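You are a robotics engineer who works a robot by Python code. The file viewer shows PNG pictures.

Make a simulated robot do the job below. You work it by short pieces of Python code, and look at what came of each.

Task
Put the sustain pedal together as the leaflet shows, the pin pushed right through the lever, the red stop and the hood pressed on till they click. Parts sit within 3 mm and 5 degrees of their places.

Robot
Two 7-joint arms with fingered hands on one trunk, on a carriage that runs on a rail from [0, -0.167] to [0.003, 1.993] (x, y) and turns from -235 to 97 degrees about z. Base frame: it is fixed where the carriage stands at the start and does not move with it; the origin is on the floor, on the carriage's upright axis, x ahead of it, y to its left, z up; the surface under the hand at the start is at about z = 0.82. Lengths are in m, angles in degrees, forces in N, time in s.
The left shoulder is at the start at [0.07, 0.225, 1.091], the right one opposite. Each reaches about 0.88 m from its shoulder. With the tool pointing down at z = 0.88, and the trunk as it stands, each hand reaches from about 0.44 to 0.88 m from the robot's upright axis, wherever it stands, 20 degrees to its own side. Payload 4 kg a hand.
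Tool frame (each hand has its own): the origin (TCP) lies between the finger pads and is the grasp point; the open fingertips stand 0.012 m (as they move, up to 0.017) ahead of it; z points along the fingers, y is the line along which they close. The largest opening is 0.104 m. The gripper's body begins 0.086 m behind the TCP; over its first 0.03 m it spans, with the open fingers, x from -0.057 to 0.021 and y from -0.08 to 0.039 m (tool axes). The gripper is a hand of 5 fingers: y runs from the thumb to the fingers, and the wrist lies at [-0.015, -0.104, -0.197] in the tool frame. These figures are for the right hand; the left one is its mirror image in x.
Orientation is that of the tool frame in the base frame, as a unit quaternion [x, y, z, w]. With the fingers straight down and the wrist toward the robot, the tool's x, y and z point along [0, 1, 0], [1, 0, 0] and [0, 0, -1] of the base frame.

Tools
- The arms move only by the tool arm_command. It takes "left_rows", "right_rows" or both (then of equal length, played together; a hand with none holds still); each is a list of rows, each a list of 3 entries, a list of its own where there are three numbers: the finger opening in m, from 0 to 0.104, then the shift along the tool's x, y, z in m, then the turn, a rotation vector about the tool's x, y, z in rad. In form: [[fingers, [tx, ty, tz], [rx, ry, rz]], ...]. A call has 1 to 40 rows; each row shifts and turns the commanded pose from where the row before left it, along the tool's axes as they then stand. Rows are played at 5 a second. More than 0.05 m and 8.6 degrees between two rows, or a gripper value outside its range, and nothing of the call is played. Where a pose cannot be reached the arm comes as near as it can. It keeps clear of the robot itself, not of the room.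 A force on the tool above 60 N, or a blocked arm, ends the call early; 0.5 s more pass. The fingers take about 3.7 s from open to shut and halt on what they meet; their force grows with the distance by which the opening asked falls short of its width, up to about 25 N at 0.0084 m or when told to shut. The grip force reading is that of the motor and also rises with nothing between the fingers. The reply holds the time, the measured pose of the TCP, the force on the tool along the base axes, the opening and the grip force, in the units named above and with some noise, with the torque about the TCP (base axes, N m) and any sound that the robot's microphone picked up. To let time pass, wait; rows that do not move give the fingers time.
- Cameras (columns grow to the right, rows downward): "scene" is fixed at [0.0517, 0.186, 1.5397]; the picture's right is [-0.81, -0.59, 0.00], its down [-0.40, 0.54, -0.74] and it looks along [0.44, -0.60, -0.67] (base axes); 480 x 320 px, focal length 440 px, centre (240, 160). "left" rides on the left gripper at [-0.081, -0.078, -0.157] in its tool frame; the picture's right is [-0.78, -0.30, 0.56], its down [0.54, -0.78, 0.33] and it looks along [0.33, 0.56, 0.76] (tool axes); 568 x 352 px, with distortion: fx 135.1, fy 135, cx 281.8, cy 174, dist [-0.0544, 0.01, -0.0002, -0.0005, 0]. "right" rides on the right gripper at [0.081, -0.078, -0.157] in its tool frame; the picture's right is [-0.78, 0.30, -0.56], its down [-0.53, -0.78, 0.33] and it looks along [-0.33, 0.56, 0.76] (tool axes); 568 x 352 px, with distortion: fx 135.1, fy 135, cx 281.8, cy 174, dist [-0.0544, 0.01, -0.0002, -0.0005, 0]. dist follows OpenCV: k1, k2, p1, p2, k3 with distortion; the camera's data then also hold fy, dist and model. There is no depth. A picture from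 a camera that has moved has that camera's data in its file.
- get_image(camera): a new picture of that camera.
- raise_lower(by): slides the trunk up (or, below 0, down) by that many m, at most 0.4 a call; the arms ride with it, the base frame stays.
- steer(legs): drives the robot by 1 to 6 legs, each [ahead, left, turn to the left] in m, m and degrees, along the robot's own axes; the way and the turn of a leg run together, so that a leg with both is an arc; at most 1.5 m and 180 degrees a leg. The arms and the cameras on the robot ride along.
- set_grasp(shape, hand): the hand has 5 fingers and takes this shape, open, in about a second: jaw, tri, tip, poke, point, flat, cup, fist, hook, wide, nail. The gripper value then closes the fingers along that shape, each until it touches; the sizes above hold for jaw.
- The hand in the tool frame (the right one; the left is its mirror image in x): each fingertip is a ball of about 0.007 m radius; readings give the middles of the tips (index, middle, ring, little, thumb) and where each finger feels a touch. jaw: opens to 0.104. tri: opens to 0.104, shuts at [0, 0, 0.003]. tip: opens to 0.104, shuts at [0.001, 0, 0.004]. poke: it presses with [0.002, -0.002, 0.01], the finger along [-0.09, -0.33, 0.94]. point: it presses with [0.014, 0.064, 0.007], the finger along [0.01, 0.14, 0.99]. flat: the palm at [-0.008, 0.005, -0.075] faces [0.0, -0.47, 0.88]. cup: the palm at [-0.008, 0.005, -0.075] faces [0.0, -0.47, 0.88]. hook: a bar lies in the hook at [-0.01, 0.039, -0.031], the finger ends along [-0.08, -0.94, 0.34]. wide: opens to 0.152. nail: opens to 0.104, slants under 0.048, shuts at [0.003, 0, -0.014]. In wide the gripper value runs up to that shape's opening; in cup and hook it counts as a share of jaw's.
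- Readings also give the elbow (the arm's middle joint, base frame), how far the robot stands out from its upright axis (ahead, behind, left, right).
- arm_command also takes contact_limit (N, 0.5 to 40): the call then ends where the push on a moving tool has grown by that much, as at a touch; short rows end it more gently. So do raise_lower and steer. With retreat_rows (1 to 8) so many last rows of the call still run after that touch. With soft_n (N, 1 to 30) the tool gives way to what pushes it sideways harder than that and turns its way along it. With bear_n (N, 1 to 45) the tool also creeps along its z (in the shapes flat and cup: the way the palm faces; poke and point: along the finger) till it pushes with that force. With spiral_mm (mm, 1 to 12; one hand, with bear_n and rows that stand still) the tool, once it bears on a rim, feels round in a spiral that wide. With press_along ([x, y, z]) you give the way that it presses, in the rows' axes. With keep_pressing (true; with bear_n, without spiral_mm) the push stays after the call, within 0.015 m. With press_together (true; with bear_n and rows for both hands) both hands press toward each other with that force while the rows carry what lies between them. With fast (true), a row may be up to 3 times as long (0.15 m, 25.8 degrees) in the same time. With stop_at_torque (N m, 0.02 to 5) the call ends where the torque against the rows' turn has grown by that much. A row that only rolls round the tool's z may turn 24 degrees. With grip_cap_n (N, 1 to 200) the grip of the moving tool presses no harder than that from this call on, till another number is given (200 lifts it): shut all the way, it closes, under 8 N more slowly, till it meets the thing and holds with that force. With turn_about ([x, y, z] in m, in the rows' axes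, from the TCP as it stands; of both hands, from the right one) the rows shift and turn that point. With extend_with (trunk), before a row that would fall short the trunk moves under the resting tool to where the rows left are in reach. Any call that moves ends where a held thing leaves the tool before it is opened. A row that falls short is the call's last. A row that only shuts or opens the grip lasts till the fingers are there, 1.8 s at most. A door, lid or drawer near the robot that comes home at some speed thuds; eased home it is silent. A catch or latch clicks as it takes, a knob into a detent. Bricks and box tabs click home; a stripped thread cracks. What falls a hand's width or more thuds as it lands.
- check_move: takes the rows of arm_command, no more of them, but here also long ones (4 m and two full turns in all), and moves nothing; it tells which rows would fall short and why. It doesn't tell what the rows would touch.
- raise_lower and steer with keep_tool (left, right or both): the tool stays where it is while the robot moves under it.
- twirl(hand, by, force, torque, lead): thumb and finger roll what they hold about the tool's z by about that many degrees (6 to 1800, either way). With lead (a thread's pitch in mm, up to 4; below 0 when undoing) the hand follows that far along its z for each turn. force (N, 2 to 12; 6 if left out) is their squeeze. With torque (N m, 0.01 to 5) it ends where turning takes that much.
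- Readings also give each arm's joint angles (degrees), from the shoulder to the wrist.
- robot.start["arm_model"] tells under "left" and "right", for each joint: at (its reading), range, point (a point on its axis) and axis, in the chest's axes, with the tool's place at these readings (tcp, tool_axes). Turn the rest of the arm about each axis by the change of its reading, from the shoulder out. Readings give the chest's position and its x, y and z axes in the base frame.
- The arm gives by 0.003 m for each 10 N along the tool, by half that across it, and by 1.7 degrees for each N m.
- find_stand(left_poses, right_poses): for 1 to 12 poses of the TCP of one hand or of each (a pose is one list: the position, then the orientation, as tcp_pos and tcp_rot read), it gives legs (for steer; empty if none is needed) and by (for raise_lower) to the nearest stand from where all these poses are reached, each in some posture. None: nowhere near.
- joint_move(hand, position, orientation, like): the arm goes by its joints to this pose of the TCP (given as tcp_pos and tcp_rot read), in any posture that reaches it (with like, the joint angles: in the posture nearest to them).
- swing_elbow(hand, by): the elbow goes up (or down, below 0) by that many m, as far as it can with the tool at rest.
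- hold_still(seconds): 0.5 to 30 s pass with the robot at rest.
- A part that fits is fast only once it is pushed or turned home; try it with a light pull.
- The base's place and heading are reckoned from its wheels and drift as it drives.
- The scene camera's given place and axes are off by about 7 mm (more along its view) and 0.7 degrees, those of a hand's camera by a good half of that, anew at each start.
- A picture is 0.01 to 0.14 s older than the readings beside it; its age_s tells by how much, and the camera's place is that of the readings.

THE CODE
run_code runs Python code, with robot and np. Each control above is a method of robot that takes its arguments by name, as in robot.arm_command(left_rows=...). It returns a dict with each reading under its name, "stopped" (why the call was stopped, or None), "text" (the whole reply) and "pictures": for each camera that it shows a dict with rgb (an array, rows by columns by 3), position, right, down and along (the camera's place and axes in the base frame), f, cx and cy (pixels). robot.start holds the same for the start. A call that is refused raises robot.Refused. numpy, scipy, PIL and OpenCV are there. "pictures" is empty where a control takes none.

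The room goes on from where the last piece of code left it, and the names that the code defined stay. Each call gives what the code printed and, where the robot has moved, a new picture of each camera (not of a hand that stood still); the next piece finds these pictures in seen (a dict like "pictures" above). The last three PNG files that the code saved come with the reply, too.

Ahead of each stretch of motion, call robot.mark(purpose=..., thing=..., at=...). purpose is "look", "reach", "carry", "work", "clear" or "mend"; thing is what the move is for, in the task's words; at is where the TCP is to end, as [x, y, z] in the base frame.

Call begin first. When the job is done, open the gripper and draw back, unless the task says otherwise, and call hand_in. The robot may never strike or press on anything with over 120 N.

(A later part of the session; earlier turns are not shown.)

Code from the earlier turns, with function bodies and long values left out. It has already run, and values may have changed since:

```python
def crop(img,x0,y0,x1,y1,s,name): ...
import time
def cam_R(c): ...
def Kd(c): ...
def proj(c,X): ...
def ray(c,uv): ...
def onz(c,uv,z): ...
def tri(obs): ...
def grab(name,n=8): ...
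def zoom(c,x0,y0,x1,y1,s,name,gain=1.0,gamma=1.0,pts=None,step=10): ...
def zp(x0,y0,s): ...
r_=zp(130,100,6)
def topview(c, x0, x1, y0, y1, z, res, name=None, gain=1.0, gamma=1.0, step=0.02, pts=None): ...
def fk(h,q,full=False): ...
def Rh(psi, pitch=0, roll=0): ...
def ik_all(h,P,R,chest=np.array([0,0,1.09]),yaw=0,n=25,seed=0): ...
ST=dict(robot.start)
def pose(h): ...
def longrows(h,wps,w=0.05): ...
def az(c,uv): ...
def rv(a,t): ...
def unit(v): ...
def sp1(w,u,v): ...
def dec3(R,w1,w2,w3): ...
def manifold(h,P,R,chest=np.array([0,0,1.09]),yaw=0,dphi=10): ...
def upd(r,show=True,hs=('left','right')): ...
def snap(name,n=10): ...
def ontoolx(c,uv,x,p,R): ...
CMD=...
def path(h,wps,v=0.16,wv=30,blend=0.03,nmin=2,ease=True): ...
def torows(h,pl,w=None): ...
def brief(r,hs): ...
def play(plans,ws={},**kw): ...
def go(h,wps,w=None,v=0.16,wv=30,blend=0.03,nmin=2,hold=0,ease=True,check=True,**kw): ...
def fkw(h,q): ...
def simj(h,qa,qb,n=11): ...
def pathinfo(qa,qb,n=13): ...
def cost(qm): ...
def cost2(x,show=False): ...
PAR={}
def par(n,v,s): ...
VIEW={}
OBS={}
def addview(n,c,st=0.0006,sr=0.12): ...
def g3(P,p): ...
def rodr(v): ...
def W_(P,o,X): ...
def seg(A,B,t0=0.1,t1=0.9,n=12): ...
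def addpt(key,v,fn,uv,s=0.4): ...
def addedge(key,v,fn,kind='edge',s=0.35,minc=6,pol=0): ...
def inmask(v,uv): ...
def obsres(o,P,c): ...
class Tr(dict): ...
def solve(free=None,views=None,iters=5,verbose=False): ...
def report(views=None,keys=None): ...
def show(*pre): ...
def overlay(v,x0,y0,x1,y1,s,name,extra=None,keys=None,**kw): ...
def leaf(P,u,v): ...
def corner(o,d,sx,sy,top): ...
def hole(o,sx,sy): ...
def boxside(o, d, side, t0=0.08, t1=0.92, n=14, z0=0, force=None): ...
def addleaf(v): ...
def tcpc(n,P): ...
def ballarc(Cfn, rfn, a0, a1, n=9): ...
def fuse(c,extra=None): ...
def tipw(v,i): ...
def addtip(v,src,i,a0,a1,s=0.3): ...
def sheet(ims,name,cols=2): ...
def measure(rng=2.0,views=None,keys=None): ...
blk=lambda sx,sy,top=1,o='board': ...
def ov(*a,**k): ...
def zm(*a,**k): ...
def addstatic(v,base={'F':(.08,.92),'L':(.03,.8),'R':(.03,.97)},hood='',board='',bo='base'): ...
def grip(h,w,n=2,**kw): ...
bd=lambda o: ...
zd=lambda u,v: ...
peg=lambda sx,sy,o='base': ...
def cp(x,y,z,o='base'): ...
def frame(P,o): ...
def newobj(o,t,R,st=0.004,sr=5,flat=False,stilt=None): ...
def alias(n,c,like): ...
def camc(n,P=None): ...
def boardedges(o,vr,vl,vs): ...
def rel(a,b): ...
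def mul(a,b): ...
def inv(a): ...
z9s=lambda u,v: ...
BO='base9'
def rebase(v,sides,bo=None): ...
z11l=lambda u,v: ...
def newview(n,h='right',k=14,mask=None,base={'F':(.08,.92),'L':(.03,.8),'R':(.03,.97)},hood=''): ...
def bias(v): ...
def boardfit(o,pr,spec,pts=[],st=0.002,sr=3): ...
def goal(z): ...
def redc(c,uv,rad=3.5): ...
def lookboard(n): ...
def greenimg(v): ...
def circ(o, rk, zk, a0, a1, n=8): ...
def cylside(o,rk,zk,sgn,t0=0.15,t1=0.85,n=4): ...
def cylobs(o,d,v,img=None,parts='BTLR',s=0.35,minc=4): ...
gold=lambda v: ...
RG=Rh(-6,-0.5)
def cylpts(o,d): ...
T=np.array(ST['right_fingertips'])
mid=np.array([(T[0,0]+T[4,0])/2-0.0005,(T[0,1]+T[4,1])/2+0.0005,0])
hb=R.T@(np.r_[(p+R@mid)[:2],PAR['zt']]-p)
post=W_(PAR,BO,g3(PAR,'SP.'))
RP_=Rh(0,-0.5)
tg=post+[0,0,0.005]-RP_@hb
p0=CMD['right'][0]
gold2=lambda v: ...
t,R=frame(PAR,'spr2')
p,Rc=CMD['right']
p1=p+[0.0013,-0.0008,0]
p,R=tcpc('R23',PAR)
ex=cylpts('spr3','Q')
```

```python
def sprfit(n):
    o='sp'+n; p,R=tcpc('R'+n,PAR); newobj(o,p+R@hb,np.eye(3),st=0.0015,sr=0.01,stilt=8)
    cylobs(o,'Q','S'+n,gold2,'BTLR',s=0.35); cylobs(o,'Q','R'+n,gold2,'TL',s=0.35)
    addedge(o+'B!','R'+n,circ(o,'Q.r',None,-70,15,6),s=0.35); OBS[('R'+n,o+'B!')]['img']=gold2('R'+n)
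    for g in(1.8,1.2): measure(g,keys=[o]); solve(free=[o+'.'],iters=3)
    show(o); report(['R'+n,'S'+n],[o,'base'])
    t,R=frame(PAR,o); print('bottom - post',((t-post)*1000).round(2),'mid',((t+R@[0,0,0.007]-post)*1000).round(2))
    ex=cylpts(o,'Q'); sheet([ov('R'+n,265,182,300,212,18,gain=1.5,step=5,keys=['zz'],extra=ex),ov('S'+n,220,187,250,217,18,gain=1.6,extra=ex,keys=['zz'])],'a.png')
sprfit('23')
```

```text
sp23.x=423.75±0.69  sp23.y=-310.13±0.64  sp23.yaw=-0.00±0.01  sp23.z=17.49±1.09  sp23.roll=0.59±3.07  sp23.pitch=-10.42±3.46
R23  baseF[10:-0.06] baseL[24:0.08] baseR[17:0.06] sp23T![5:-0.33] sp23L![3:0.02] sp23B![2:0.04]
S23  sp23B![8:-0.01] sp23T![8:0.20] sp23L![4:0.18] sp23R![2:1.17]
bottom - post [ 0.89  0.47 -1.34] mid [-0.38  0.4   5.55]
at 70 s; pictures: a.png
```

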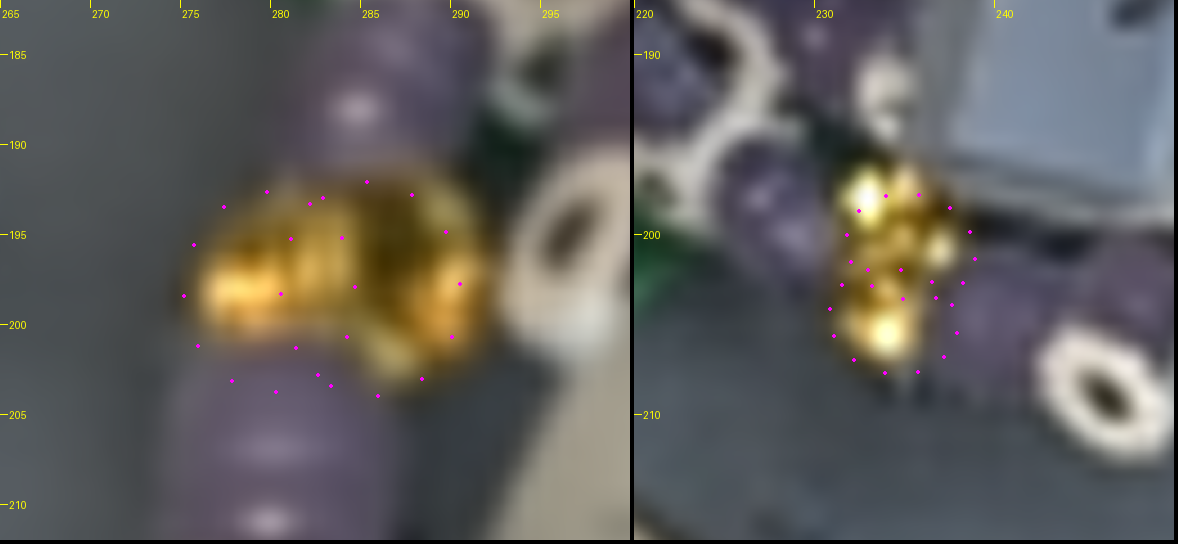

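```python
p,Rc=CMD['right']; p1=p+[-0.0005,0.0005,0]
r=play({'right':[(p1+[0,0,0.0003],Rc)]+[(p1+[0,0,-z],Rc) for z in np.r_[0.0003,0.001,0.0018,0.0027,0.004,0.0055,0.007,0.0085,0.0097,0.0107,0.0115]]},contact_limit=1.8)
hb=np.array([0.0015,-0.001,-0.008])
def sprlook(n):
    newview('R'+n,base={'F':(.08,.92),'L':(.03,.97),'R':(.03,.3)}); alias('S'+n,snap('scene',4),'S1')
    p,R=tcpc('R'+n,PAR); print((p+R@hb-frame(PAR,'spr3')[0])*1000)
    ex=cylpts('spr3','Q')
    sheet([ov('R'+n,265,182,300,212,18,gain=1.5,step=5,keys=['zz'],extra=ex),ov('S'+n,220,187,250,217,18,gain=1.6,extra=ex,keys=['zz'])],'a.png')
sprlook('24')
```

```text
t 73.3 stopped: stopped in row 12 (right hand): the force on the tool changed by as much as was asked; the commanded pose now lies on the row's line, as far along as the tool got
  right pos [ 0.4238 -0.3116  0.8213] d(mm) [-1.7 -0.4  2.6] drot [-0.24  0.23 -0.16] F [0.1, -0.6, 0.7] T [-0.01, 0.03, -0.04] w 0.0108 gf 3.2
    idx [0.0042, 0.0109, -0.0138] th [0.0024, -0.0142, -0.0151] q [99.9, 42.6, -115.7, 115.5, 54.2, -47.8, 63.1] elbow [0.0921, -0.5216, 1.1318] chest z 1.0953
  >> right_touch: [[0.0027, 0.0054, -0.0133], -, -, -, [0.0021, -0.008, -0.0147]]
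  >> right joints allow a turn about the tool's z of: [130.0, -20.0]
  >> stopped in row 12 (right hand): the force on the tool changed by as much as was asked; the commanded pose now lies on the row's line, as far along as the tool got
R24 tcp by vision [ 0.4229 -0.3119  0.8223] minus cmd [-0.9 -0.3  1. ] [-0.19  0.28 -0.13]
[-0.8736164   0.16727523  2.38861426]
at 73 s; pictures: scene, right, a.png
```

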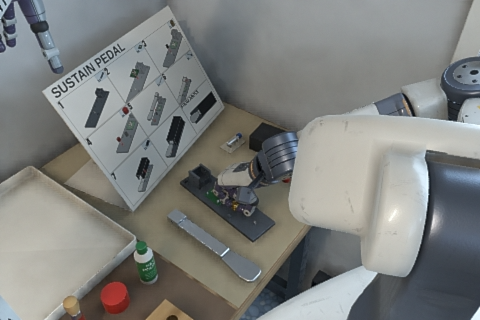

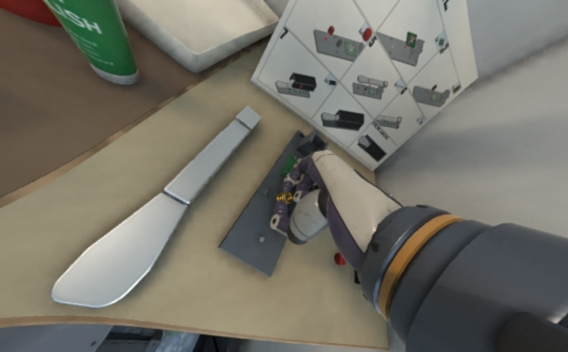

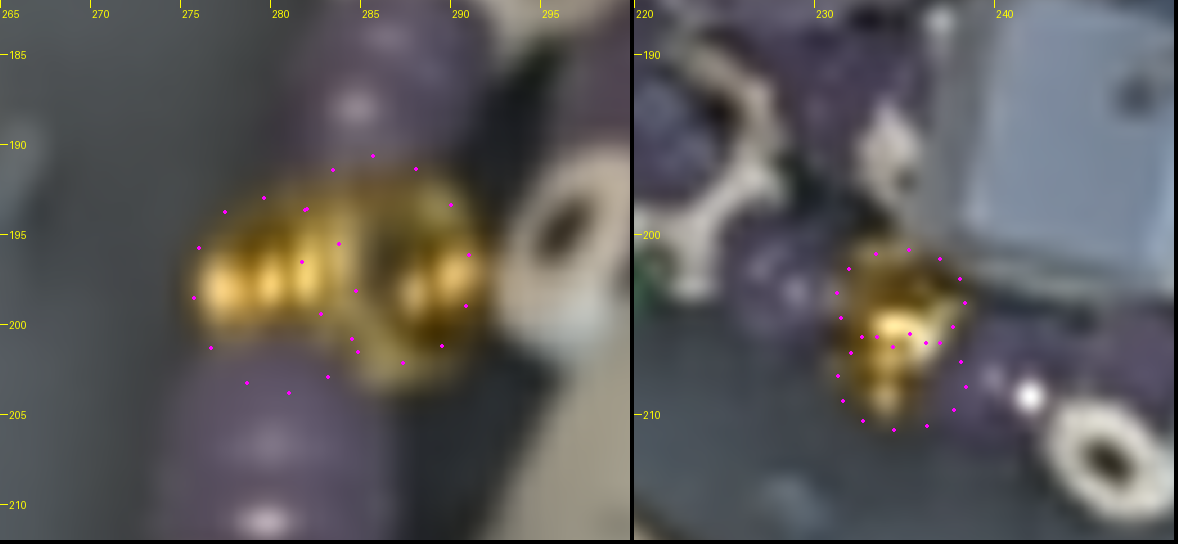

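```python
redi=lambda v:VIEW[v]['rgb'][...,1]*1.0
par('T.r',0.009,0.002);par('T.h',0.011,0.005);newobj('stop',np.array([0.383,-0.452,0.82]),np.eye(3),st=0.01,sr=0.01,flat=True)
for v,uv in [('R3',(240.7,236.8)),('S1',(285.6,178.2)),('R1',r_(752,638))]: addpt('stopc',v,lambda P,c:W_(P,'stop',[0,0,P['T.h']/2]),uv,0.6)
solve(free=['stop.'],iters=4)
for v in('R3','R5','R6','R7','R9','R10','S1','R22','R23'): cylobs('stop','T',v,redi,'BTLR')
for g in(2,1.3): measure(g,keys=['stop']); solve(free=['stop.','T.'],iters=3)
show('stop','T.'); report(['R3','R5','R7','R9','R10','S1','R22'],['stop'])
STW=frame(PAR,'stop')[0]; RG=Rh(45,-0.5)
p,Rc=CMD['right']; robot.mark(purpose='clear',thing='spring',at=(p+[0,0,0.03]).round(4).tolist())
r=play({'right':[(p+[0.0004,0,0.0003],Rc)]*2},{'right':0.027})
tg=STW+[0,0,0.008]-RG@[0.0025,-0.0003,-0.015]
robot.mark(purpose='reach',thing='red stop',at=tg.round(4).tolist())
r=go('right',[(p+[0,0,0.042],Rc),(tg+[0,0.004,0.05],RG),(tg+[0,0,0.02],RG)],w=0.030,v=0.09,wv=28,blend=0.014)
newview('R25',base={'F':(.08,.92),'L':(.03,.8),'R':(.03,.97)},hood='L'); alias('S25',snap('scene',4),'S1'); alias('L25',snap('left',12),'L1')
sheet([ov('R25',245,165,325,245,9,gain=1.5,step=5,keys=['zz'],extra=cylpts('stop','T')),ov('S25',205,175,265,230,11,gain=1.6,extra=cylpts('spr3','Q')),ov('L25',440,235,500,280,11,gain=1.8,extra=cylpts('spr3','Q')),ov('R25',190,80,280,150,8,gain=1.5,keys=['zz'],extra=cylpts('spr3','Q'))],'a.png')
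```

```text
stop.x=385.20±0.06  stop.y=-452.42±0.09  stop.yaw=0.00±0.01
T.r=8.78±0.05  T.h=9.92±0.21
R3  stopc(0.1,0.0) stopB![8:-0.23] stopT![8:0.02] stopL![4:0.11] stopR![4:0.41]
R5  stopB![8:-0.07] stopT![8:0.04] stopL![4:0.19] stopR![4:0.15]
R7  stopB![8:0.12] stopT![7:-0.16] stopL![4:0.12] stopR![4:-0.14]
R9  stopB![8:0.29] stopT![8:-0.02] stopL![4:-0.14] stopR![4:-0.09]
R10  stopB![8:-0.05] stopT![8:0.14] stopL![4:0.18] stopR![4:0.32]
S1  stopc(-0.1,-0.0) stopB![8:0.17] stopT![8:0.19] stopL![4:0.14] stopR![3:0.10]
R22  stopB![8:0.26] stopT![8:0.08] stopL![4:-0.67] stopR![4:-0.43]
t 74.8 stopped: None
  right pos [ 0.4235 -0.3122  0.8232] d(mm) [-0.7 -0.6  1.6] drot [-0.24  0.07  0.16] F [-4.0, 1.4, 0.9] T [-0.01, -0.13, 0.08] w 0.0266 gf 0.0
    idx [0.0026, 0.0203, -0.013] th [0.0027, -0.0218, -0.0162] q [99.9, 42.8, -115.7, 115.6, 54.0, -47.6, 63.0] elbow [0.0911, -0.5214, 1.1295] chest z 1.0946
  >> right_touch: [[-0.0007, 0.0442, -0.0182], -, -, -, -]
  >> right joints allow a turn about the tool's z of: [130.0, -20.0]
t 78.4 stopped: None
  right pos [ 0.3889 -0.4549  0.834 ] d(mm) [ 1.8 -0.8  0.1] drot [ 0.12 -0.01 -0.03] F [0.9, 0.0, 0.1] T [0.03, -0.01, 0.03] w 0.0308 gf 0.0
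    idx [0.0014, 0.0216, -0.0138] th [0.0012, -0.0225, -0.0149] q [94.9, 57.1, -107.4, 90.1, 122.1, -50.9, -53.2] elbow [0.016, -0.5461, 1.1031] chest z 1.0932
  >> right joints allow a turn about the tool's z of: [200.0, -130.0]
R25 tcp by vision [ 0.3887 -0.455   0.8337] minus cmd [ 1.6 -0.9 -0.2] [ 0.13 -0.01  0.02]
at 78 s; pictures: scene, right, a.png
```

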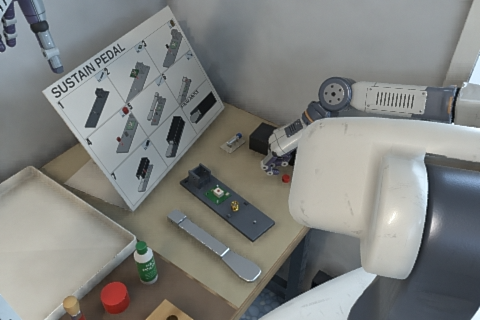

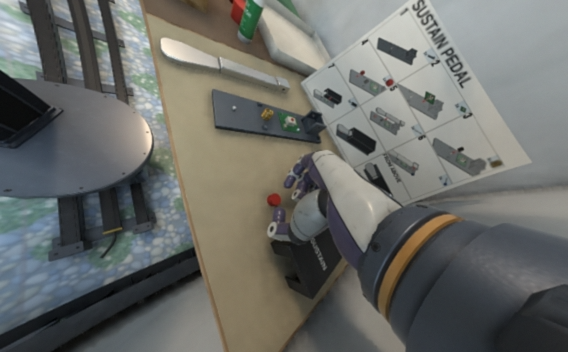

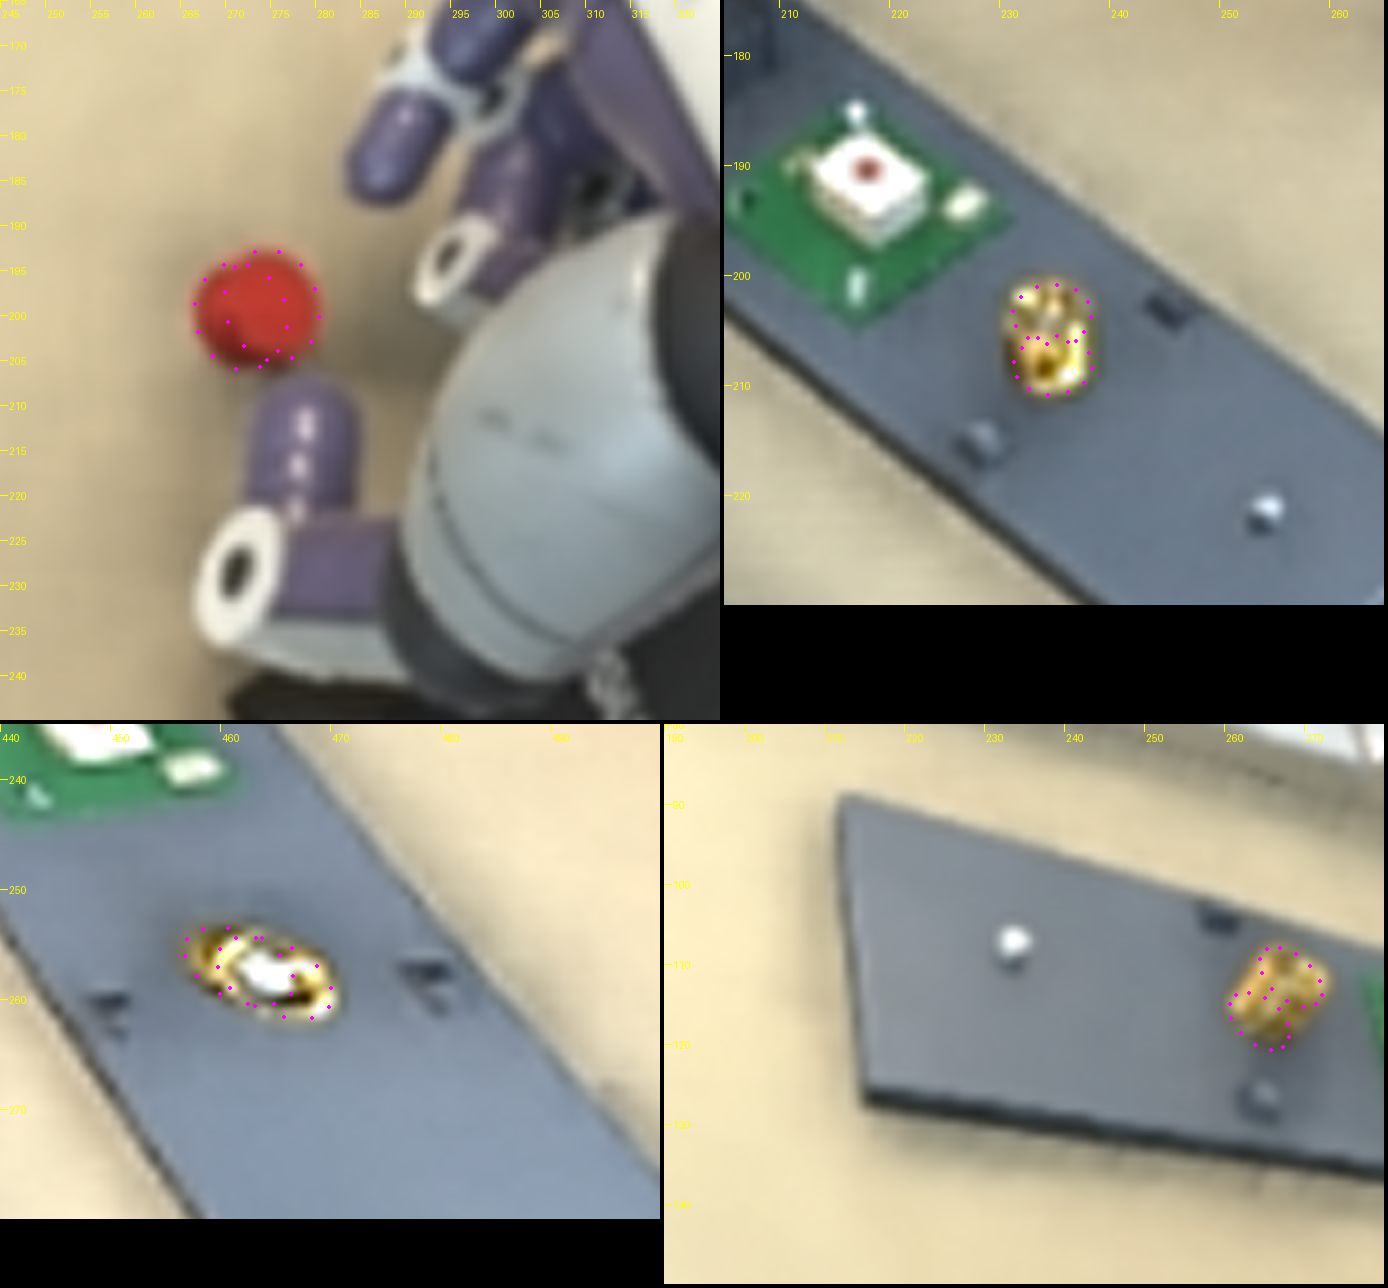

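```python
def refitbase(name,spec):
    global BO
    old=BO; newobj(name,*frame(PAR,BO),flat=True); BO=name
    for v,sides in spec.items(): rebase(v,sides)
    fr=[name+'.']+[v+'.' for v in spec if 'same' not in VIEW[v]]
    for g in(2.0,1.2): measure(g,views=list(spec)); solve(free=fr,views=list(spec),iters=3)
    show(old+'.',name+'.')
refitbase('base25',dict(S25={'F':(.08,.92),'L':(.03,.97),'R':(.03,.8)},L25={'F':(.08,.92),'K':(.08,.92),'L':(.03,.97),'R':(.03,.75)},R25={'F':(.08,.92),'L':(.03,.8),'R':(.03,.97)}))
def brightc(v,uv,n=3):
    Y=VIEW[v]['Y']; x0,y0=int(round(uv[0])),int(round(uv[1])); s=Y[y0-n:y0+n+1,x0-n:x0+n+1]; w=np.clip(s-(np.median(Y[y0-2*n:y0+2*n+1,x0-2*n:x0+2*n+1])+s.max())/2,0,None); YY,X=np.mgrid[y0-n:y0+n+1,x0-n:x0+n+1]; return np.array([(w*X).sum(),(w*YY).sum()])/w.sum()
for v,bo in [('R6','base'),('R7','base'),('L1','base'),('R9','base9'),('R10','base9'),('R11','base9'),('R12','base9'),('R13','base9'),('R14','base9'),('R22','base9'),('R23','base9'),('R24','base9'),('R25',BO),('L25',BO),('S25',BO)]:
    fn=lambda P,c,bo=bo:W_(P,bo,g3(P,'RP.')); addpt('rpost',v,fn,brightc(v,proj(camc(v),fn(PAR,0)),4),0.3)
cylobs('stop','T','R25',redi,'BTLR',s=0.25); measure(1.3,views=['R25'])
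t0=time.time(); solve(iters=3); print(time.time()-t0)
print([(k[0],obsres(o,PAR,camc(k[0])).round(1).tolist()) for k,o in OBS.items() if k[1]=='rpost']); show('right','zt','RP.','B.','stop.','T.',BO)
STW=frame(PAR,'stop')[0]; tg=STW+[0,0,0.0075]-RG@[0.0028,-0.0005,-0.0145]; b=bias('R25'); print(tg,b)
r=go('right',[(tg-b+[0,0,0.014],RG),(tg-b,RG)],v=0.02,blend=0.003,contact_limit=2.5)
```

```text
base9.x=453.42±0.39  base9.y=-315.33±0.37  base9.yaw=-8.89±0.14
base25.x=453.74±0.13  base25.y=-315.40±0.14  base25.yaw=-8.79±0.11
3.1677427291870117
[('R3', [-0.4, 0.4]), ('R5', [-0.1, 0.3]), ('S1', [-0.2, -0.3]), ('R6', [-0.4, 0.3]), ('R7', [-0.4, 0.4]), ('L1', [0.0, 0.1]), ('R9', [0.1, -0.0]), ('R10', [-0.0, 0.0]), ('R11', [-0.2, -0.0]), ('R12', [-0.0, 0.0]), ('R13', [-0.1, 0.1]), ('R14', [-0.1, 0.1]), ('R22', [0.4, -0.3]), ('R23', [0.1, -0.4]), ('R24', [0.6, -0.9]), ('R25', [-0.2, 0.0]), ('L25', [-0.1, 0.1]), ('S25', [-0.3, 0.1])]
right.tx=1.92±0.24  right.rx=0.24±0.06  right.ty=-3.17±0.29  right.ry=-0.02±0.05  right.tz=-1.92±0.46  right.rz=-0.29±0.07  right.cx=-0.51±0.10  right.cy=-0.46±0.09  right.f=-1.04±0.64
zt=820.95±0.44
RP.x=-88.01±0.15  RP.y=0.00±0.09  RP.z=13.16±0.22
B.L=231.05±0.30  B.W=68.00±0.12  B.t=6.64±0.18  B.sx=-30.00±10.00  B.sz=16.00±10.00  B.rx_=-87.00±10.00  B.rz_=10.00±10.00
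stop.x=384.85±0.22  stop.y=-452.16±0.24  stop.yaw=0.00±0.01
T.r=8.83±0.05  T.h=9.54±0.22
base25.x=453.33±0.22  base25.y=-314.70±0.23  base25.yaw=-8.76±0.13
[ 0.38709436 -0.45387244  0.81394409] [ 0.00171811 -0.00067488 -0.00038319]
t 80.3 stopped: None
  right pos [ 0.3851 -0.4542  0.8141] d(mm) [-0.3 -1.  -0.2] drot [ 0.12 -0.01 -0.03] F [0.2, -1.8, 0.6] T [-0.01, -0.01, 0.0] w 0.0308 gf 0.1
    idx [0.0014, 0.0216, -0.0138] th [0.0012, -0.0225, -0.0149] q [92.5, 57.2, -107.3, 90.2, 121.4, -49.1, -54.1] elbow [0.0157, -0.5489, 1.0949] chest z 1.0932
  >> right joints allow a turn about the tool's z of: [30.0, -140.0]
at 80 s; pictures: scene, right
```

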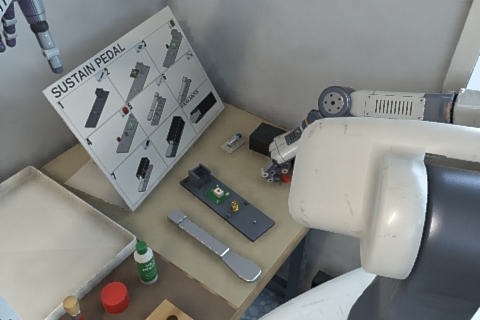

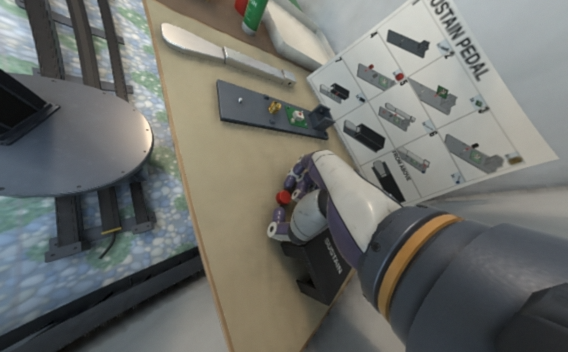

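```python
newview('R26',base={'F':(.08,.92),'L':(.03,.45),'R':(.03,.97)},hood='L')
p,R=tcpc('R26',PAR); st=R.T@(STW-p); print('stop in tool',st*1000)
d=R@np.array([st[0]-0.0028,st[1]+0.0005,0]); d[2]=0; print(d)
p0,Rc=CMD['right']
r=play({'right':[(p0+0.7*d+[0,0,-0.0003],Rc)]*3},bear_n=2.5)
r=grip('right',0.0,2,grip_cap_n=5,bear_n=2.5)
newview('R27',base={'F':(.08,.92),'L':(.03,.45),'R':(.03,.97)},hood='L'); alias('S27',snap('scene',4),'S1')
sheet([ov('R26',265,175,305,220,14,gain=1.6,step=5,keys=['zz'],extra=cylpts('stop','T')),ov('R27',265,175,305,220,14,gain=1.6,step=5,keys=['zz'],extra=cylpts('stop','T'))],'a.png')
```

```text
R26 tcp by vision [ 0.3859 -0.4533  0.8142] minus cmd [ 0.5 -0.1 -0.1] [ 0.12 -0.04  0.05]
stop in tool [ 1.56762785  0.04449172 -6.76542606]
[ 0.00125684 -0.00048531  0.        ]
t 81.2 stopped: None
  right pos [ 0.3871 -0.4541  0.8126] d(mm) [ 0.8 -0.6 -1.4] drot [ 0.08 -0.12 -0.03] F [-0.7, 0.0, 3.3] T [0.05, -0.03, 0.0] w 0.0304 gf 0.0
    idx [0.0019, 0.0208, -0.0139] th [0.0012, -0.0225, -0.0149] q [92.2, 57.0, -107.2, 89.9, 121.5, -48.9, -54.3] elbow [0.0167, -0.5471, 1.0963] chest z 1.0932
  >> left_mean force: [0.61, 0.12, 0.04]
  >> right_mean force: [-0.82, 0.11, 1.97]
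  >> right_touch: [[0.0052, 0.0169, -0.007], -, -, -, [0.0016, -0.0227, -0.007]]
  >> right joints allow a turn about the tool's z of: [30.0, -130.0]
t 83.0 stopped: None
  right pos [ 0.3855 -0.4542  0.8127] d(mm) [-1.6 -0.1  0.1] drot [ 0.12 -0.01 -0.18] F [1.0, 0.1, 1.5] T [0.02, -0.03, -0.01] w 0.0144 gf 5.0
    idx [0.0034, 0.014, -0.0143] th [0.0033, -0.0148, -0.0165] q [92.2, 57.0, -107.1, 89.9, 121.5, -49.0, -54.2] elbow [0.0122, -0.5496, 1.0955] chest z 1.0932
  >> left_mean force: [-0.18, 0.17, 0.19]
  >> right_mean force: [0.88, 0.39, 2.31]
  >> right_touch: [[0.0042, 0.0122, -0.0123], -, -, -, [0.0017, -0.0084, -0.0145]]
  >> right joints allow a turn about the tool's z of: [30.0, -140.0]
R27 tcp by vision [ 0.3872 -0.4538  0.8129] minus cmd [1.7 0.4 0.2] [ 0.15 -0.04  0.04]
at 83 s; pictures: scene, right, a.png
```

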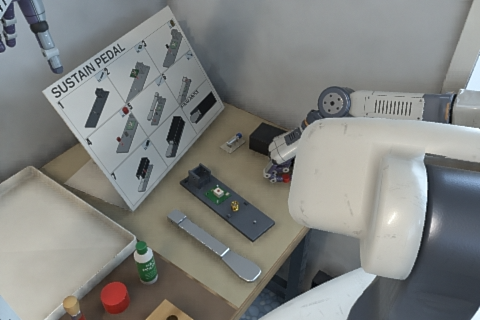

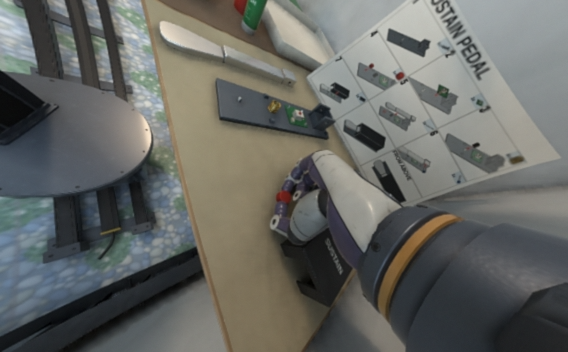

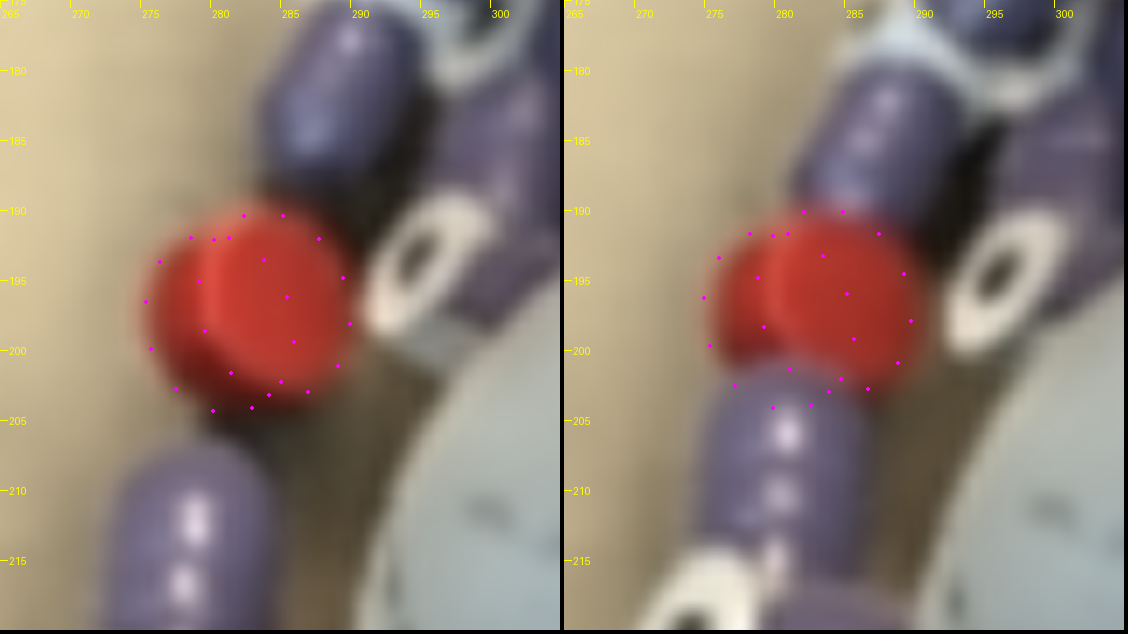

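```python
redn=lambda v:(VIEW[v]['rgb'][...,0]-VIEW[v]['rgb'][...,1])
def stopfit(n,pr,flat=False,scene=True,stilt=3,st=0.002):
    o='st'+n; newobj(o,*pr,st=st,sr=0.01,stilt=stilt,flat=flat); v='R'+n
    for k,fn in dict(B=circ(o,'T.r',None,-80,25,7),T=circ(o,'T.r','T.h',125,265,8)).items():
        addedge(o+k+'!',v,fn,s=0.25,minc=4); OBS[(v,o+k+'!')]['img']=redn(v)
    if scene:
        for k,fn in dict(B=circ(o,'T.r',None,-75,25,6),T=circ(o,'T.r','T.h',120,260,7)).items():
            addedge(o+k+'!','S'+n,fn,s=0.25,minc=4); OBS[('S'+n,o+k+'!')]['img']=redn('S'+n)
    for g in(1.8,1.2): measure(g,keys=[o]); solve(free=[o+'.'],iters=3)
    show(o+'.'); report([v]+(['S'+n] if scene else []),[o]); return rel(tcpc(v,PAR),frame(PAR,o))
h26=stopfit('26',(STW,np.eye(3)),True,False); h27=stopfit('27',(STW,np.eye(3)),True,False)
print(STW,h26[0]*1000,h27[0]*1000)
hb=h27[0]; post=W_(PAR,BO,g3(PAR,'RP.')); tg=post+[0,0,0.0035]-RG@hb; b=np.array([0.001,0,0])
robot.mark(purpose='carry',thing='red stop',at=(tg-[0,0,0.009]).round(4).tolist())
p0=CMD['right'][0]
r=go('right',[(p0+[0,0.002,0.022],RG),(tg-b+[0,0,0.006],RG),(tg-b,RG)],v=0.06,blend=0.008)
newview('R28',base={'F':(.08,.92),'L':(.03,.6),'R':(.03,.3)}); alias('S28',snap('scene',4),'S1'); alias('L28',snap('left',10),'L1')
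h28=stopfit('28',mul(tcpc('R28',PAR),h27)); print(h28[0]*1000)
print('bottom - post',(frame(PAR,'st28')[0]-post)*1000,'by grasp',(mul(tcpc('R28',PAR),h27)[0]-post)*1000)
ex=np.vstack([cylpts('st28','T'),post])
sheet([ov('R28',262,178,302,218,15,gain=1.5,step=5,keys=['zz'],extra=ex),ov('S28',235,198,275,238,15,gain=1.6,extra=ex,keys=['zz']),ov('L28',460,265,530,310,12,gain=1.8,extra=ex)],'a.png')
```

```text
st26.x=385.38±0.16  st26.y=-452.03±0.19  st26.yaw=0.00±0.01
R26  st26B![7:0.04] st26T![8:-0.06]
st27.x=385.93±0.16  st27.y=-452.80±0.18  st27.yaw=0.00±0.01
R27  st27B![7:-0.00] st27T![8:0.09]
[ 0.3848504 -0.4521566  0.8209479] [ 1.28238167  0.51357435 -6.76890316] [ 1.60747154 -0.18032617 -8.00630208]
t 86.8 stopped: None
  right pos [ 0.3684 -0.3018  0.8283] d(mm) [ 1.8  0.5 -1.3] drot [ 0.02  0.03 -0.03] F [-0.5, 0.7, -0.5] T [0.04, -0.01, -0.03] w 0.0126 gf 5.6
    idx [0.003, 0.0129, -0.0145] th [0.0021, -0.0163, -0.0137] q [99.9, 51.8, -114.2, 114.2, 99.5, -37.0, -17.0] elbow [0.0448, -0.54, 1.1252] chest z 1.0915
  >> right_touch: [[0.0026, 0.0077, -0.0127], -, -, -, [0.0013, -0.0105, -0.0134]]
  >> right joints allow a turn about the tool's z of: [160.0, -170.0]
R28 tcp by vision [ 0.3683 -0.3007  0.8279] minus cmd [ 1.8  1.7 -1.7] [ 0.02 -0.03 -0.01]
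st28.x=365.50±0.34  st28.y=-300.07±0.25  st28.yaw=-0.06±0.01  st28.z=15.39±0.39  st28.roll=-0.34±2.51  st28.pitch=-2.33±2.62
R28  st28B![7:-0.14] st28T![8:-0.06]
S28  st28B![6:-0.02] st28T![7:-0.08]
[ 2.43930802 -1.6470686  -8.40485667]
bottom - post [-0.84960207  1.22541858  2.23340591] by grasp [0.77354264 1.67171516 1.82309911]
at 87 s; pictures: scene, right, a.png
```

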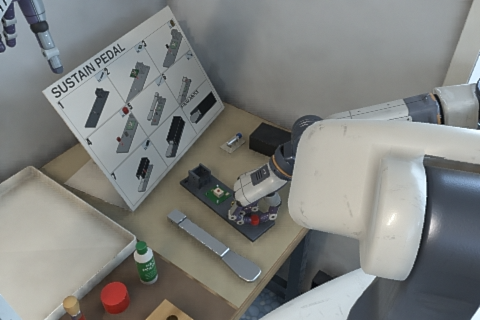

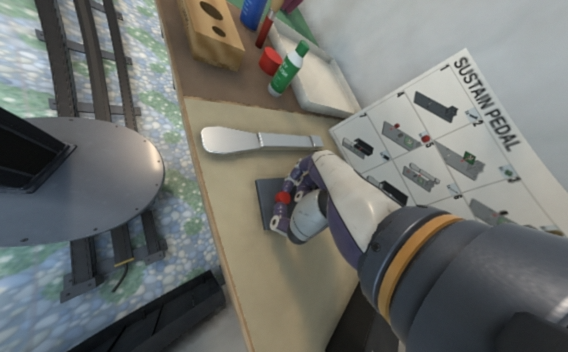

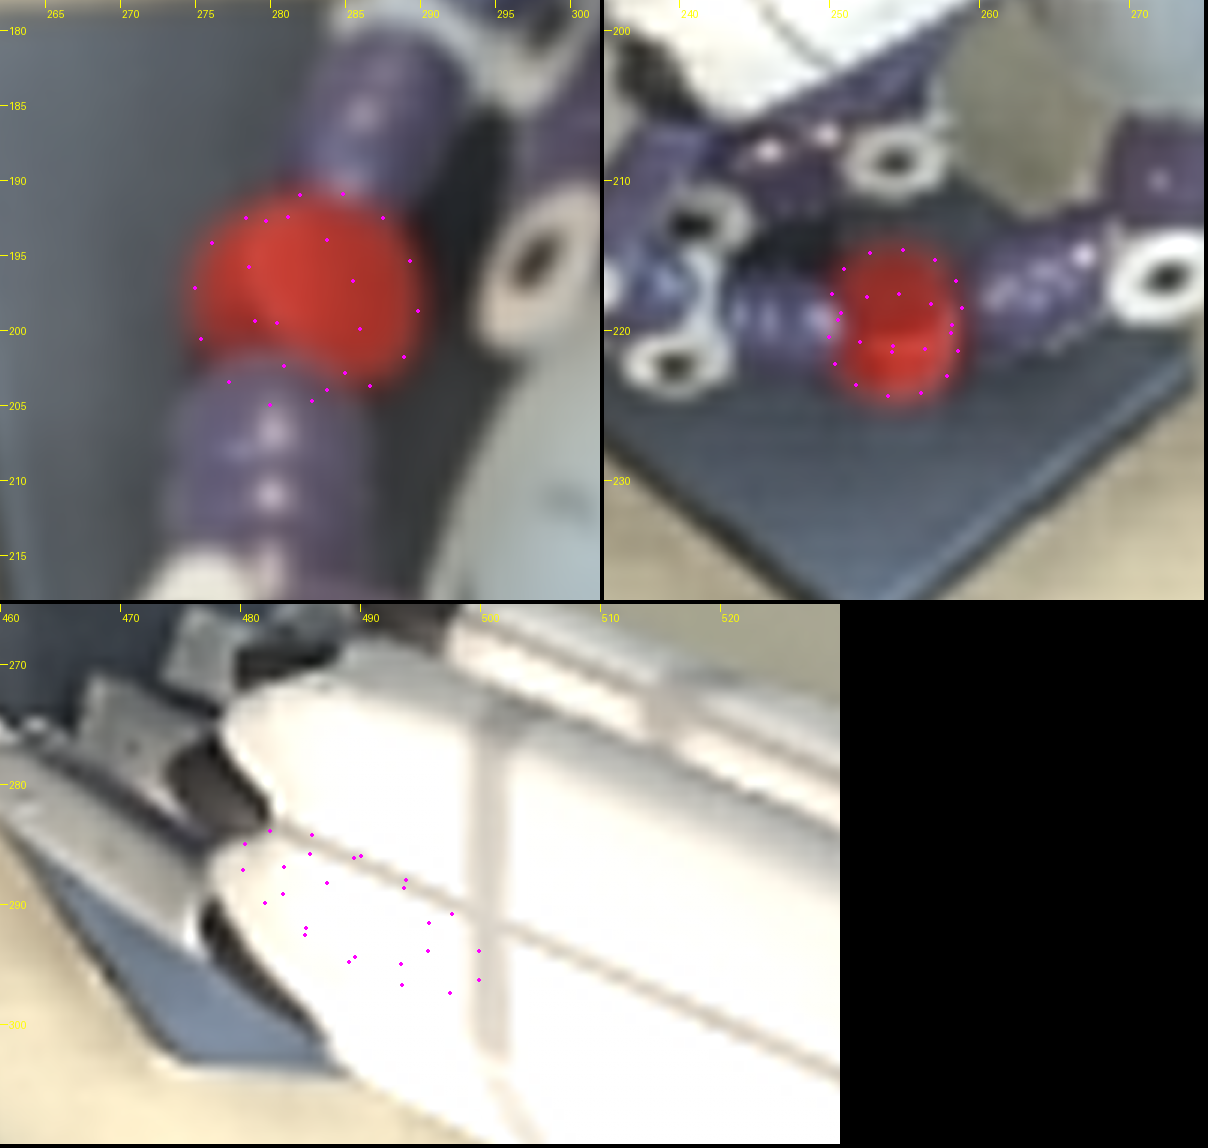

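```python
p,Rc=CMD['right']; p1=p+[0.0006,-0.0009,-0.0012]
r=play({'right':[(p1,Rc)]})
def stoplook(n):
    newview('R'+n,base={'F':(.08,.92),'L':(.03,.25),'R':(.03,.2)}); alias('S'+n,snap('scene',4),'S1')
    h=stopfit(n,mul(tcpc('R'+n,PAR),h28),st=0.001); print('in hand',h[0]*1000)
    d=frame(PAR,'st'+n)[0]-post; print('bottom - post',d*1000)
    ex=np.vstack([cylpts('st'+n,'T'),post])
    sheet([ov('R'+n,262,178,302,218,15,gain=1.5,step=5,keys=['zz'],extra=ex),ov('S'+n,235,198,275,238,15,gain=1.6,extra=ex,keys=['zz'])],'a.png'); return d
d=stoplook('29')
```

```text
t 87.3 stopped: None
  right pos [ 0.3682 -0.3017  0.8256] d(mm) [ 1.   1.5 -2.8] drot [ 0.12 -0.01 -0.03] F [0.2, -0.8, -0.5] T [0.01, -0.01, -0.02] w 0.0126 gf 5.0
    idx [0.003, 0.0129, -0.0145] th [0.0021, -0.0163, -0.0137] q [99.7, 52.0, -114.1, 114.1, 99.6, -37.0, -17.3] elbow [0.0404, -0.5436, 1.1237] chest z 1.0915
  >> right_touch: [[0.0027, 0.0084, -0.0137], -, -, -, [0.0022, -0.0094, -0.0145]]
  >> right joints allow a turn about the tool's z of: [160.0, -170.0]
R29 tcp by vision [ 0.3683 -0.3018  0.8268] minus cmd [ 1.1  1.4 -1.6] [ 0.06 -0.04 -0.07]
st29.x=365.34±0.32  st29.y=-301.18±0.24  st29.yaw=-0.12±0.01  st29.z=14.50±0.37  st29.roll=0.49±2.47  st29.pitch=-3.38±2.61
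R29  st29B![7:-0.09] st29T![8:-0.06]
S29  st29B![6:0.02] st29T![7:-0.02]
in hand [ 2.53291943 -1.70905855 -8.60106878]
bottom - post [-1.01176738  0.10966527  1.34674272]
at 87 s; pictures: scene, a.png
```

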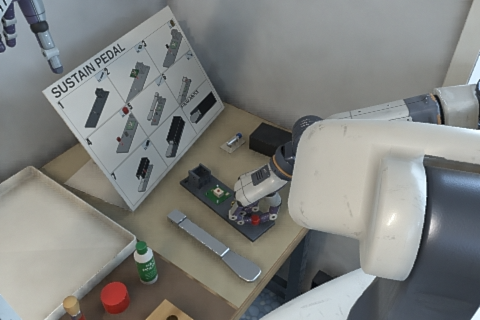

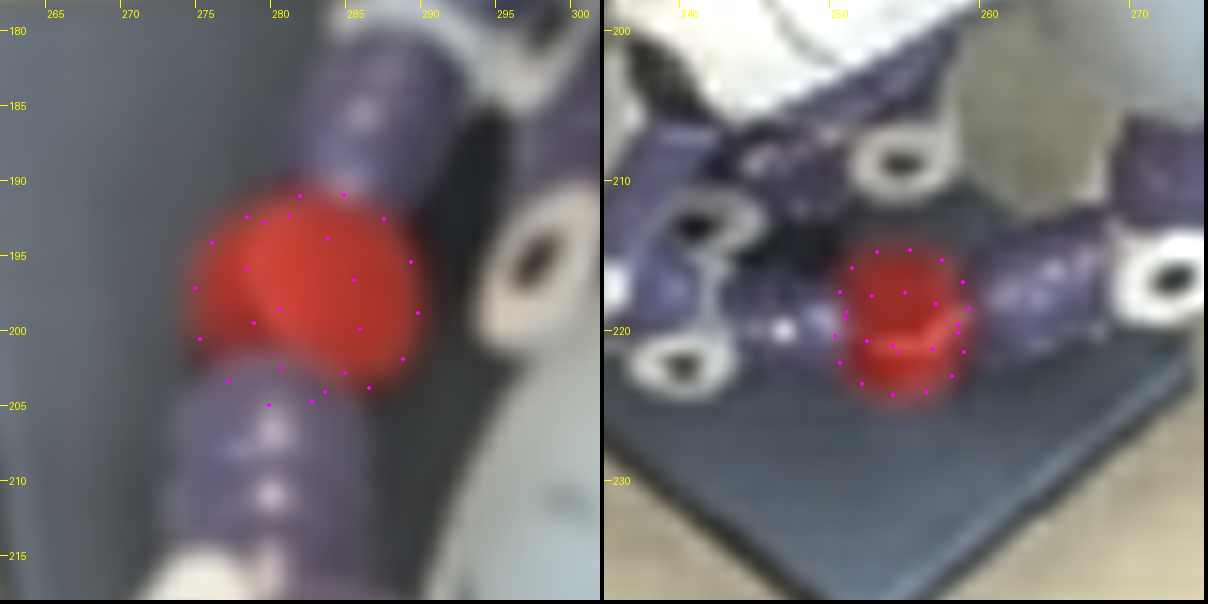

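```python
p,Rc=CMD['right']; p1=p+[0.0008,-0.0002,0]
r=play({'right':[(p1+[0,0,-z],Rc) for z in np.r_[0.0002,0.0006,0.0013,0.002,0.003,0.004,0.005,0.006,0.007,0.008]]},contact_limit=2.2)
d=stoplook('30')
```

```text
t 89.5 stopped: None
  right pos [ 0.3705 -0.3032  0.8208] d(mm) [2.5 0.2 0.4] drot [ 0.17  0.1  -0.03] F [-0.3, -0.3, 1.7] T [0.02, -0.03, 0.01] w 0.0129 gf 5.1
    idx [0.003, 0.0129, -0.0145] th [0.0028, -0.0149, -0.0151] q [98.9, 51.6, -114.2, 113.6, 99.2, -36.5, -17.6] elbow [0.0447, -0.5393, 1.1189] chest z 1.0915
  >> right_touch: [[0.004, 0.0076, -0.0131], -, -, -, [0.0037, -0.0099, -0.0151]]
  >> right joints allow a turn about the tool's z of: [10.0, -170.0]
R30 tcp by vision [ 0.3696 -0.3017  0.8211] minus cmd [1.6 1.7 0.7] [ 0.04 -0.05 -0.01]
st30.x=366.54±0.31  st30.y=-300.72±0.24  st30.yaw=-0.06±0.01  st30.z=9.79±0.36  st30.roll=-0.94±2.55  st30.pitch=-3.62±2.61
R30  st30B![6:-0.09] st30T![8:-0.08]
S30  st30B![6:0.02] st30T![7:-0.09]
in hand [ 2.87639673 -1.51630534 -9.66313982]
bottom - post [ 0.18930414  0.57446448 -3.36616395]
at 90 s; pictures: scene, right, a.png
```

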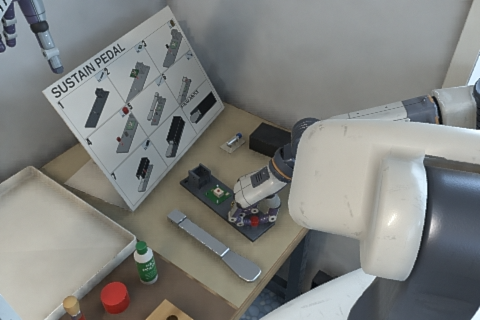

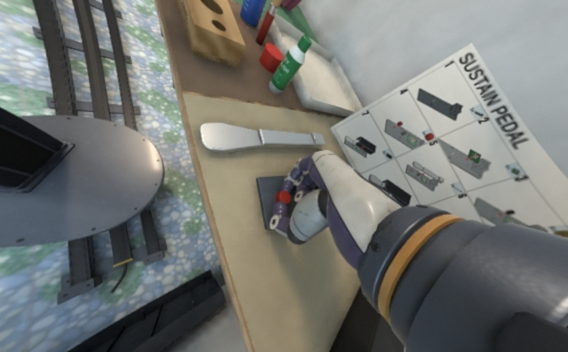

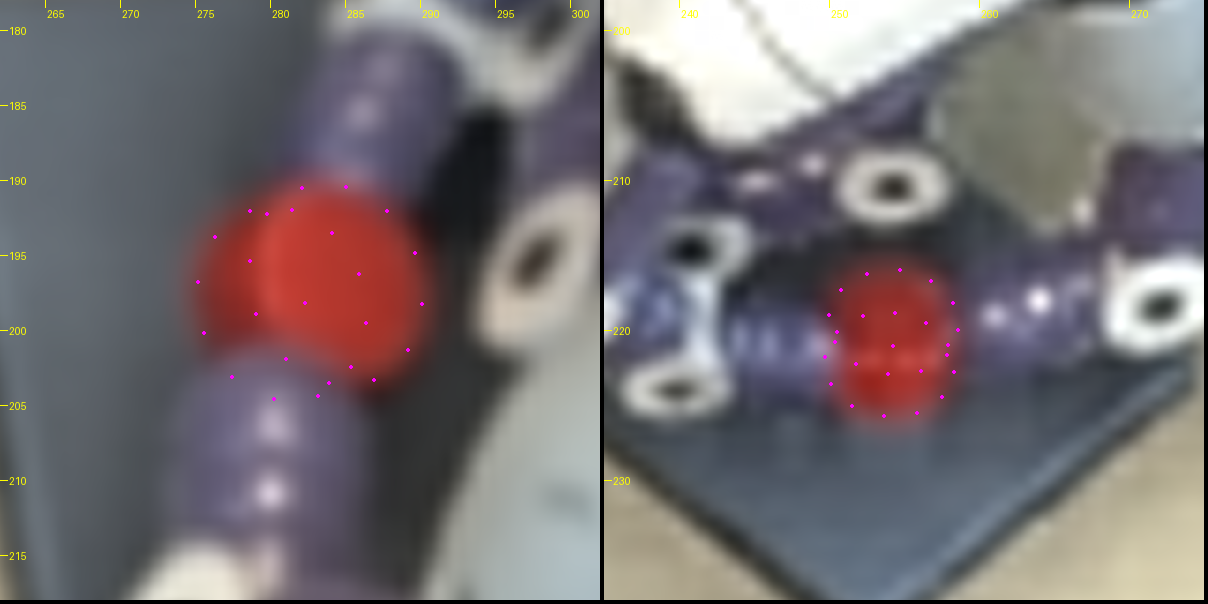

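```python
p,Rc=CMD['right']; p1=p+Rc@[0.0003,-0.0013,0]
robot.mark(purpose='work',thing='red stop',at=(p1+[0,0,0.0095]).round(4).tolist())
r=play({'right':[(p+[0,0,0.0003],Rc),(p+[0,0,0.001],Rc),(p+[0,0,0.004],Rc),(p1+[0,0,0.012],Rc),(p1+[0,0,0.018],Rc),(p1+[0,0,0.0185],Rc),(p1+[0,0,0.018],Rc),(p1+[0,0,0.0175],Rc),(p1+[0,0,0.017],Rc)]},{'right':[0.025]*4+[0.0]})
p,Rc=CMD['right']
r=play({'right':[(p+[0,0,-z],Rc) for z in np.arange(0.0015,0.0146,0.001)]},contact_limit=22)
d=stoplook('31')
```

```text
t 92.5 stopped: None
  right pos [ 0.3678 -0.3033  0.8369] d(mm) [ 1.   0.9 -0.5] drot [ 0.17  0.1  -0.03] F [-0.2, -0.1, -0.3] T [0.03, -0.01, -0.04] w 0.0007 gf 0.0
    idx [0.0035, 0.0047, -0.0132] th [0.0034, -0.0108, -0.0153] q [101.3, 52.2, -114.3, 114.5, 100.8, -37.7, -17.5] elbow [0.0385, -0.5379, 1.1238] chest z 1.0915
  >> right joints allow a turn about the tool's z of: [160.0, -170.0]
t 95.5 stopped: None
  right pos [ 0.3689 -0.3025  0.831 ] d(mm) [2.1 1.7 8.1] drot [ 0.27 -0.57 -0.03] F [0.4, -2.9, 14.9] T [0.16, 0.05, -0.01] w 0.0 gf 4.9
    idx [0.0047, 0.0033, -0.015] th [0.0028, -0.0077, -0.0161] q [100.1, 52.1, -114.2, 114.1, 100.1, -36.7, -17.7] elbow [0.04, -0.54, 1.1237] chest z 1.0915
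  >> right_touch: [[0.0053, 0.0029, -0.0109], -, -, -, -]
  >> right joints allow a turn about the tool's z of: [10.0, -170.0]
  >> heard: snap
R31 tcp by vision [ 0.3687 -0.3023  0.8306] minus cmd [1.9 1.9 7.7] [ 0.29 -0.44 -0.1 ]
st31.x=366.09±0.66  st31.y=-299.55±0.33  st31.yaw=-0.15±0.01  st31.z=18.30±0.87  st31.roll=-2.19±2.89  st31.pitch=-2.24±2.95
R31  st31B![4:0.00]
S31 
in hand [ 3.77352955  0.09656303 -8.61072002]
bottom - post [-0.25691713  1.73636298  5.14065649]
at 95 s; pictures: scene, right, a.png
```

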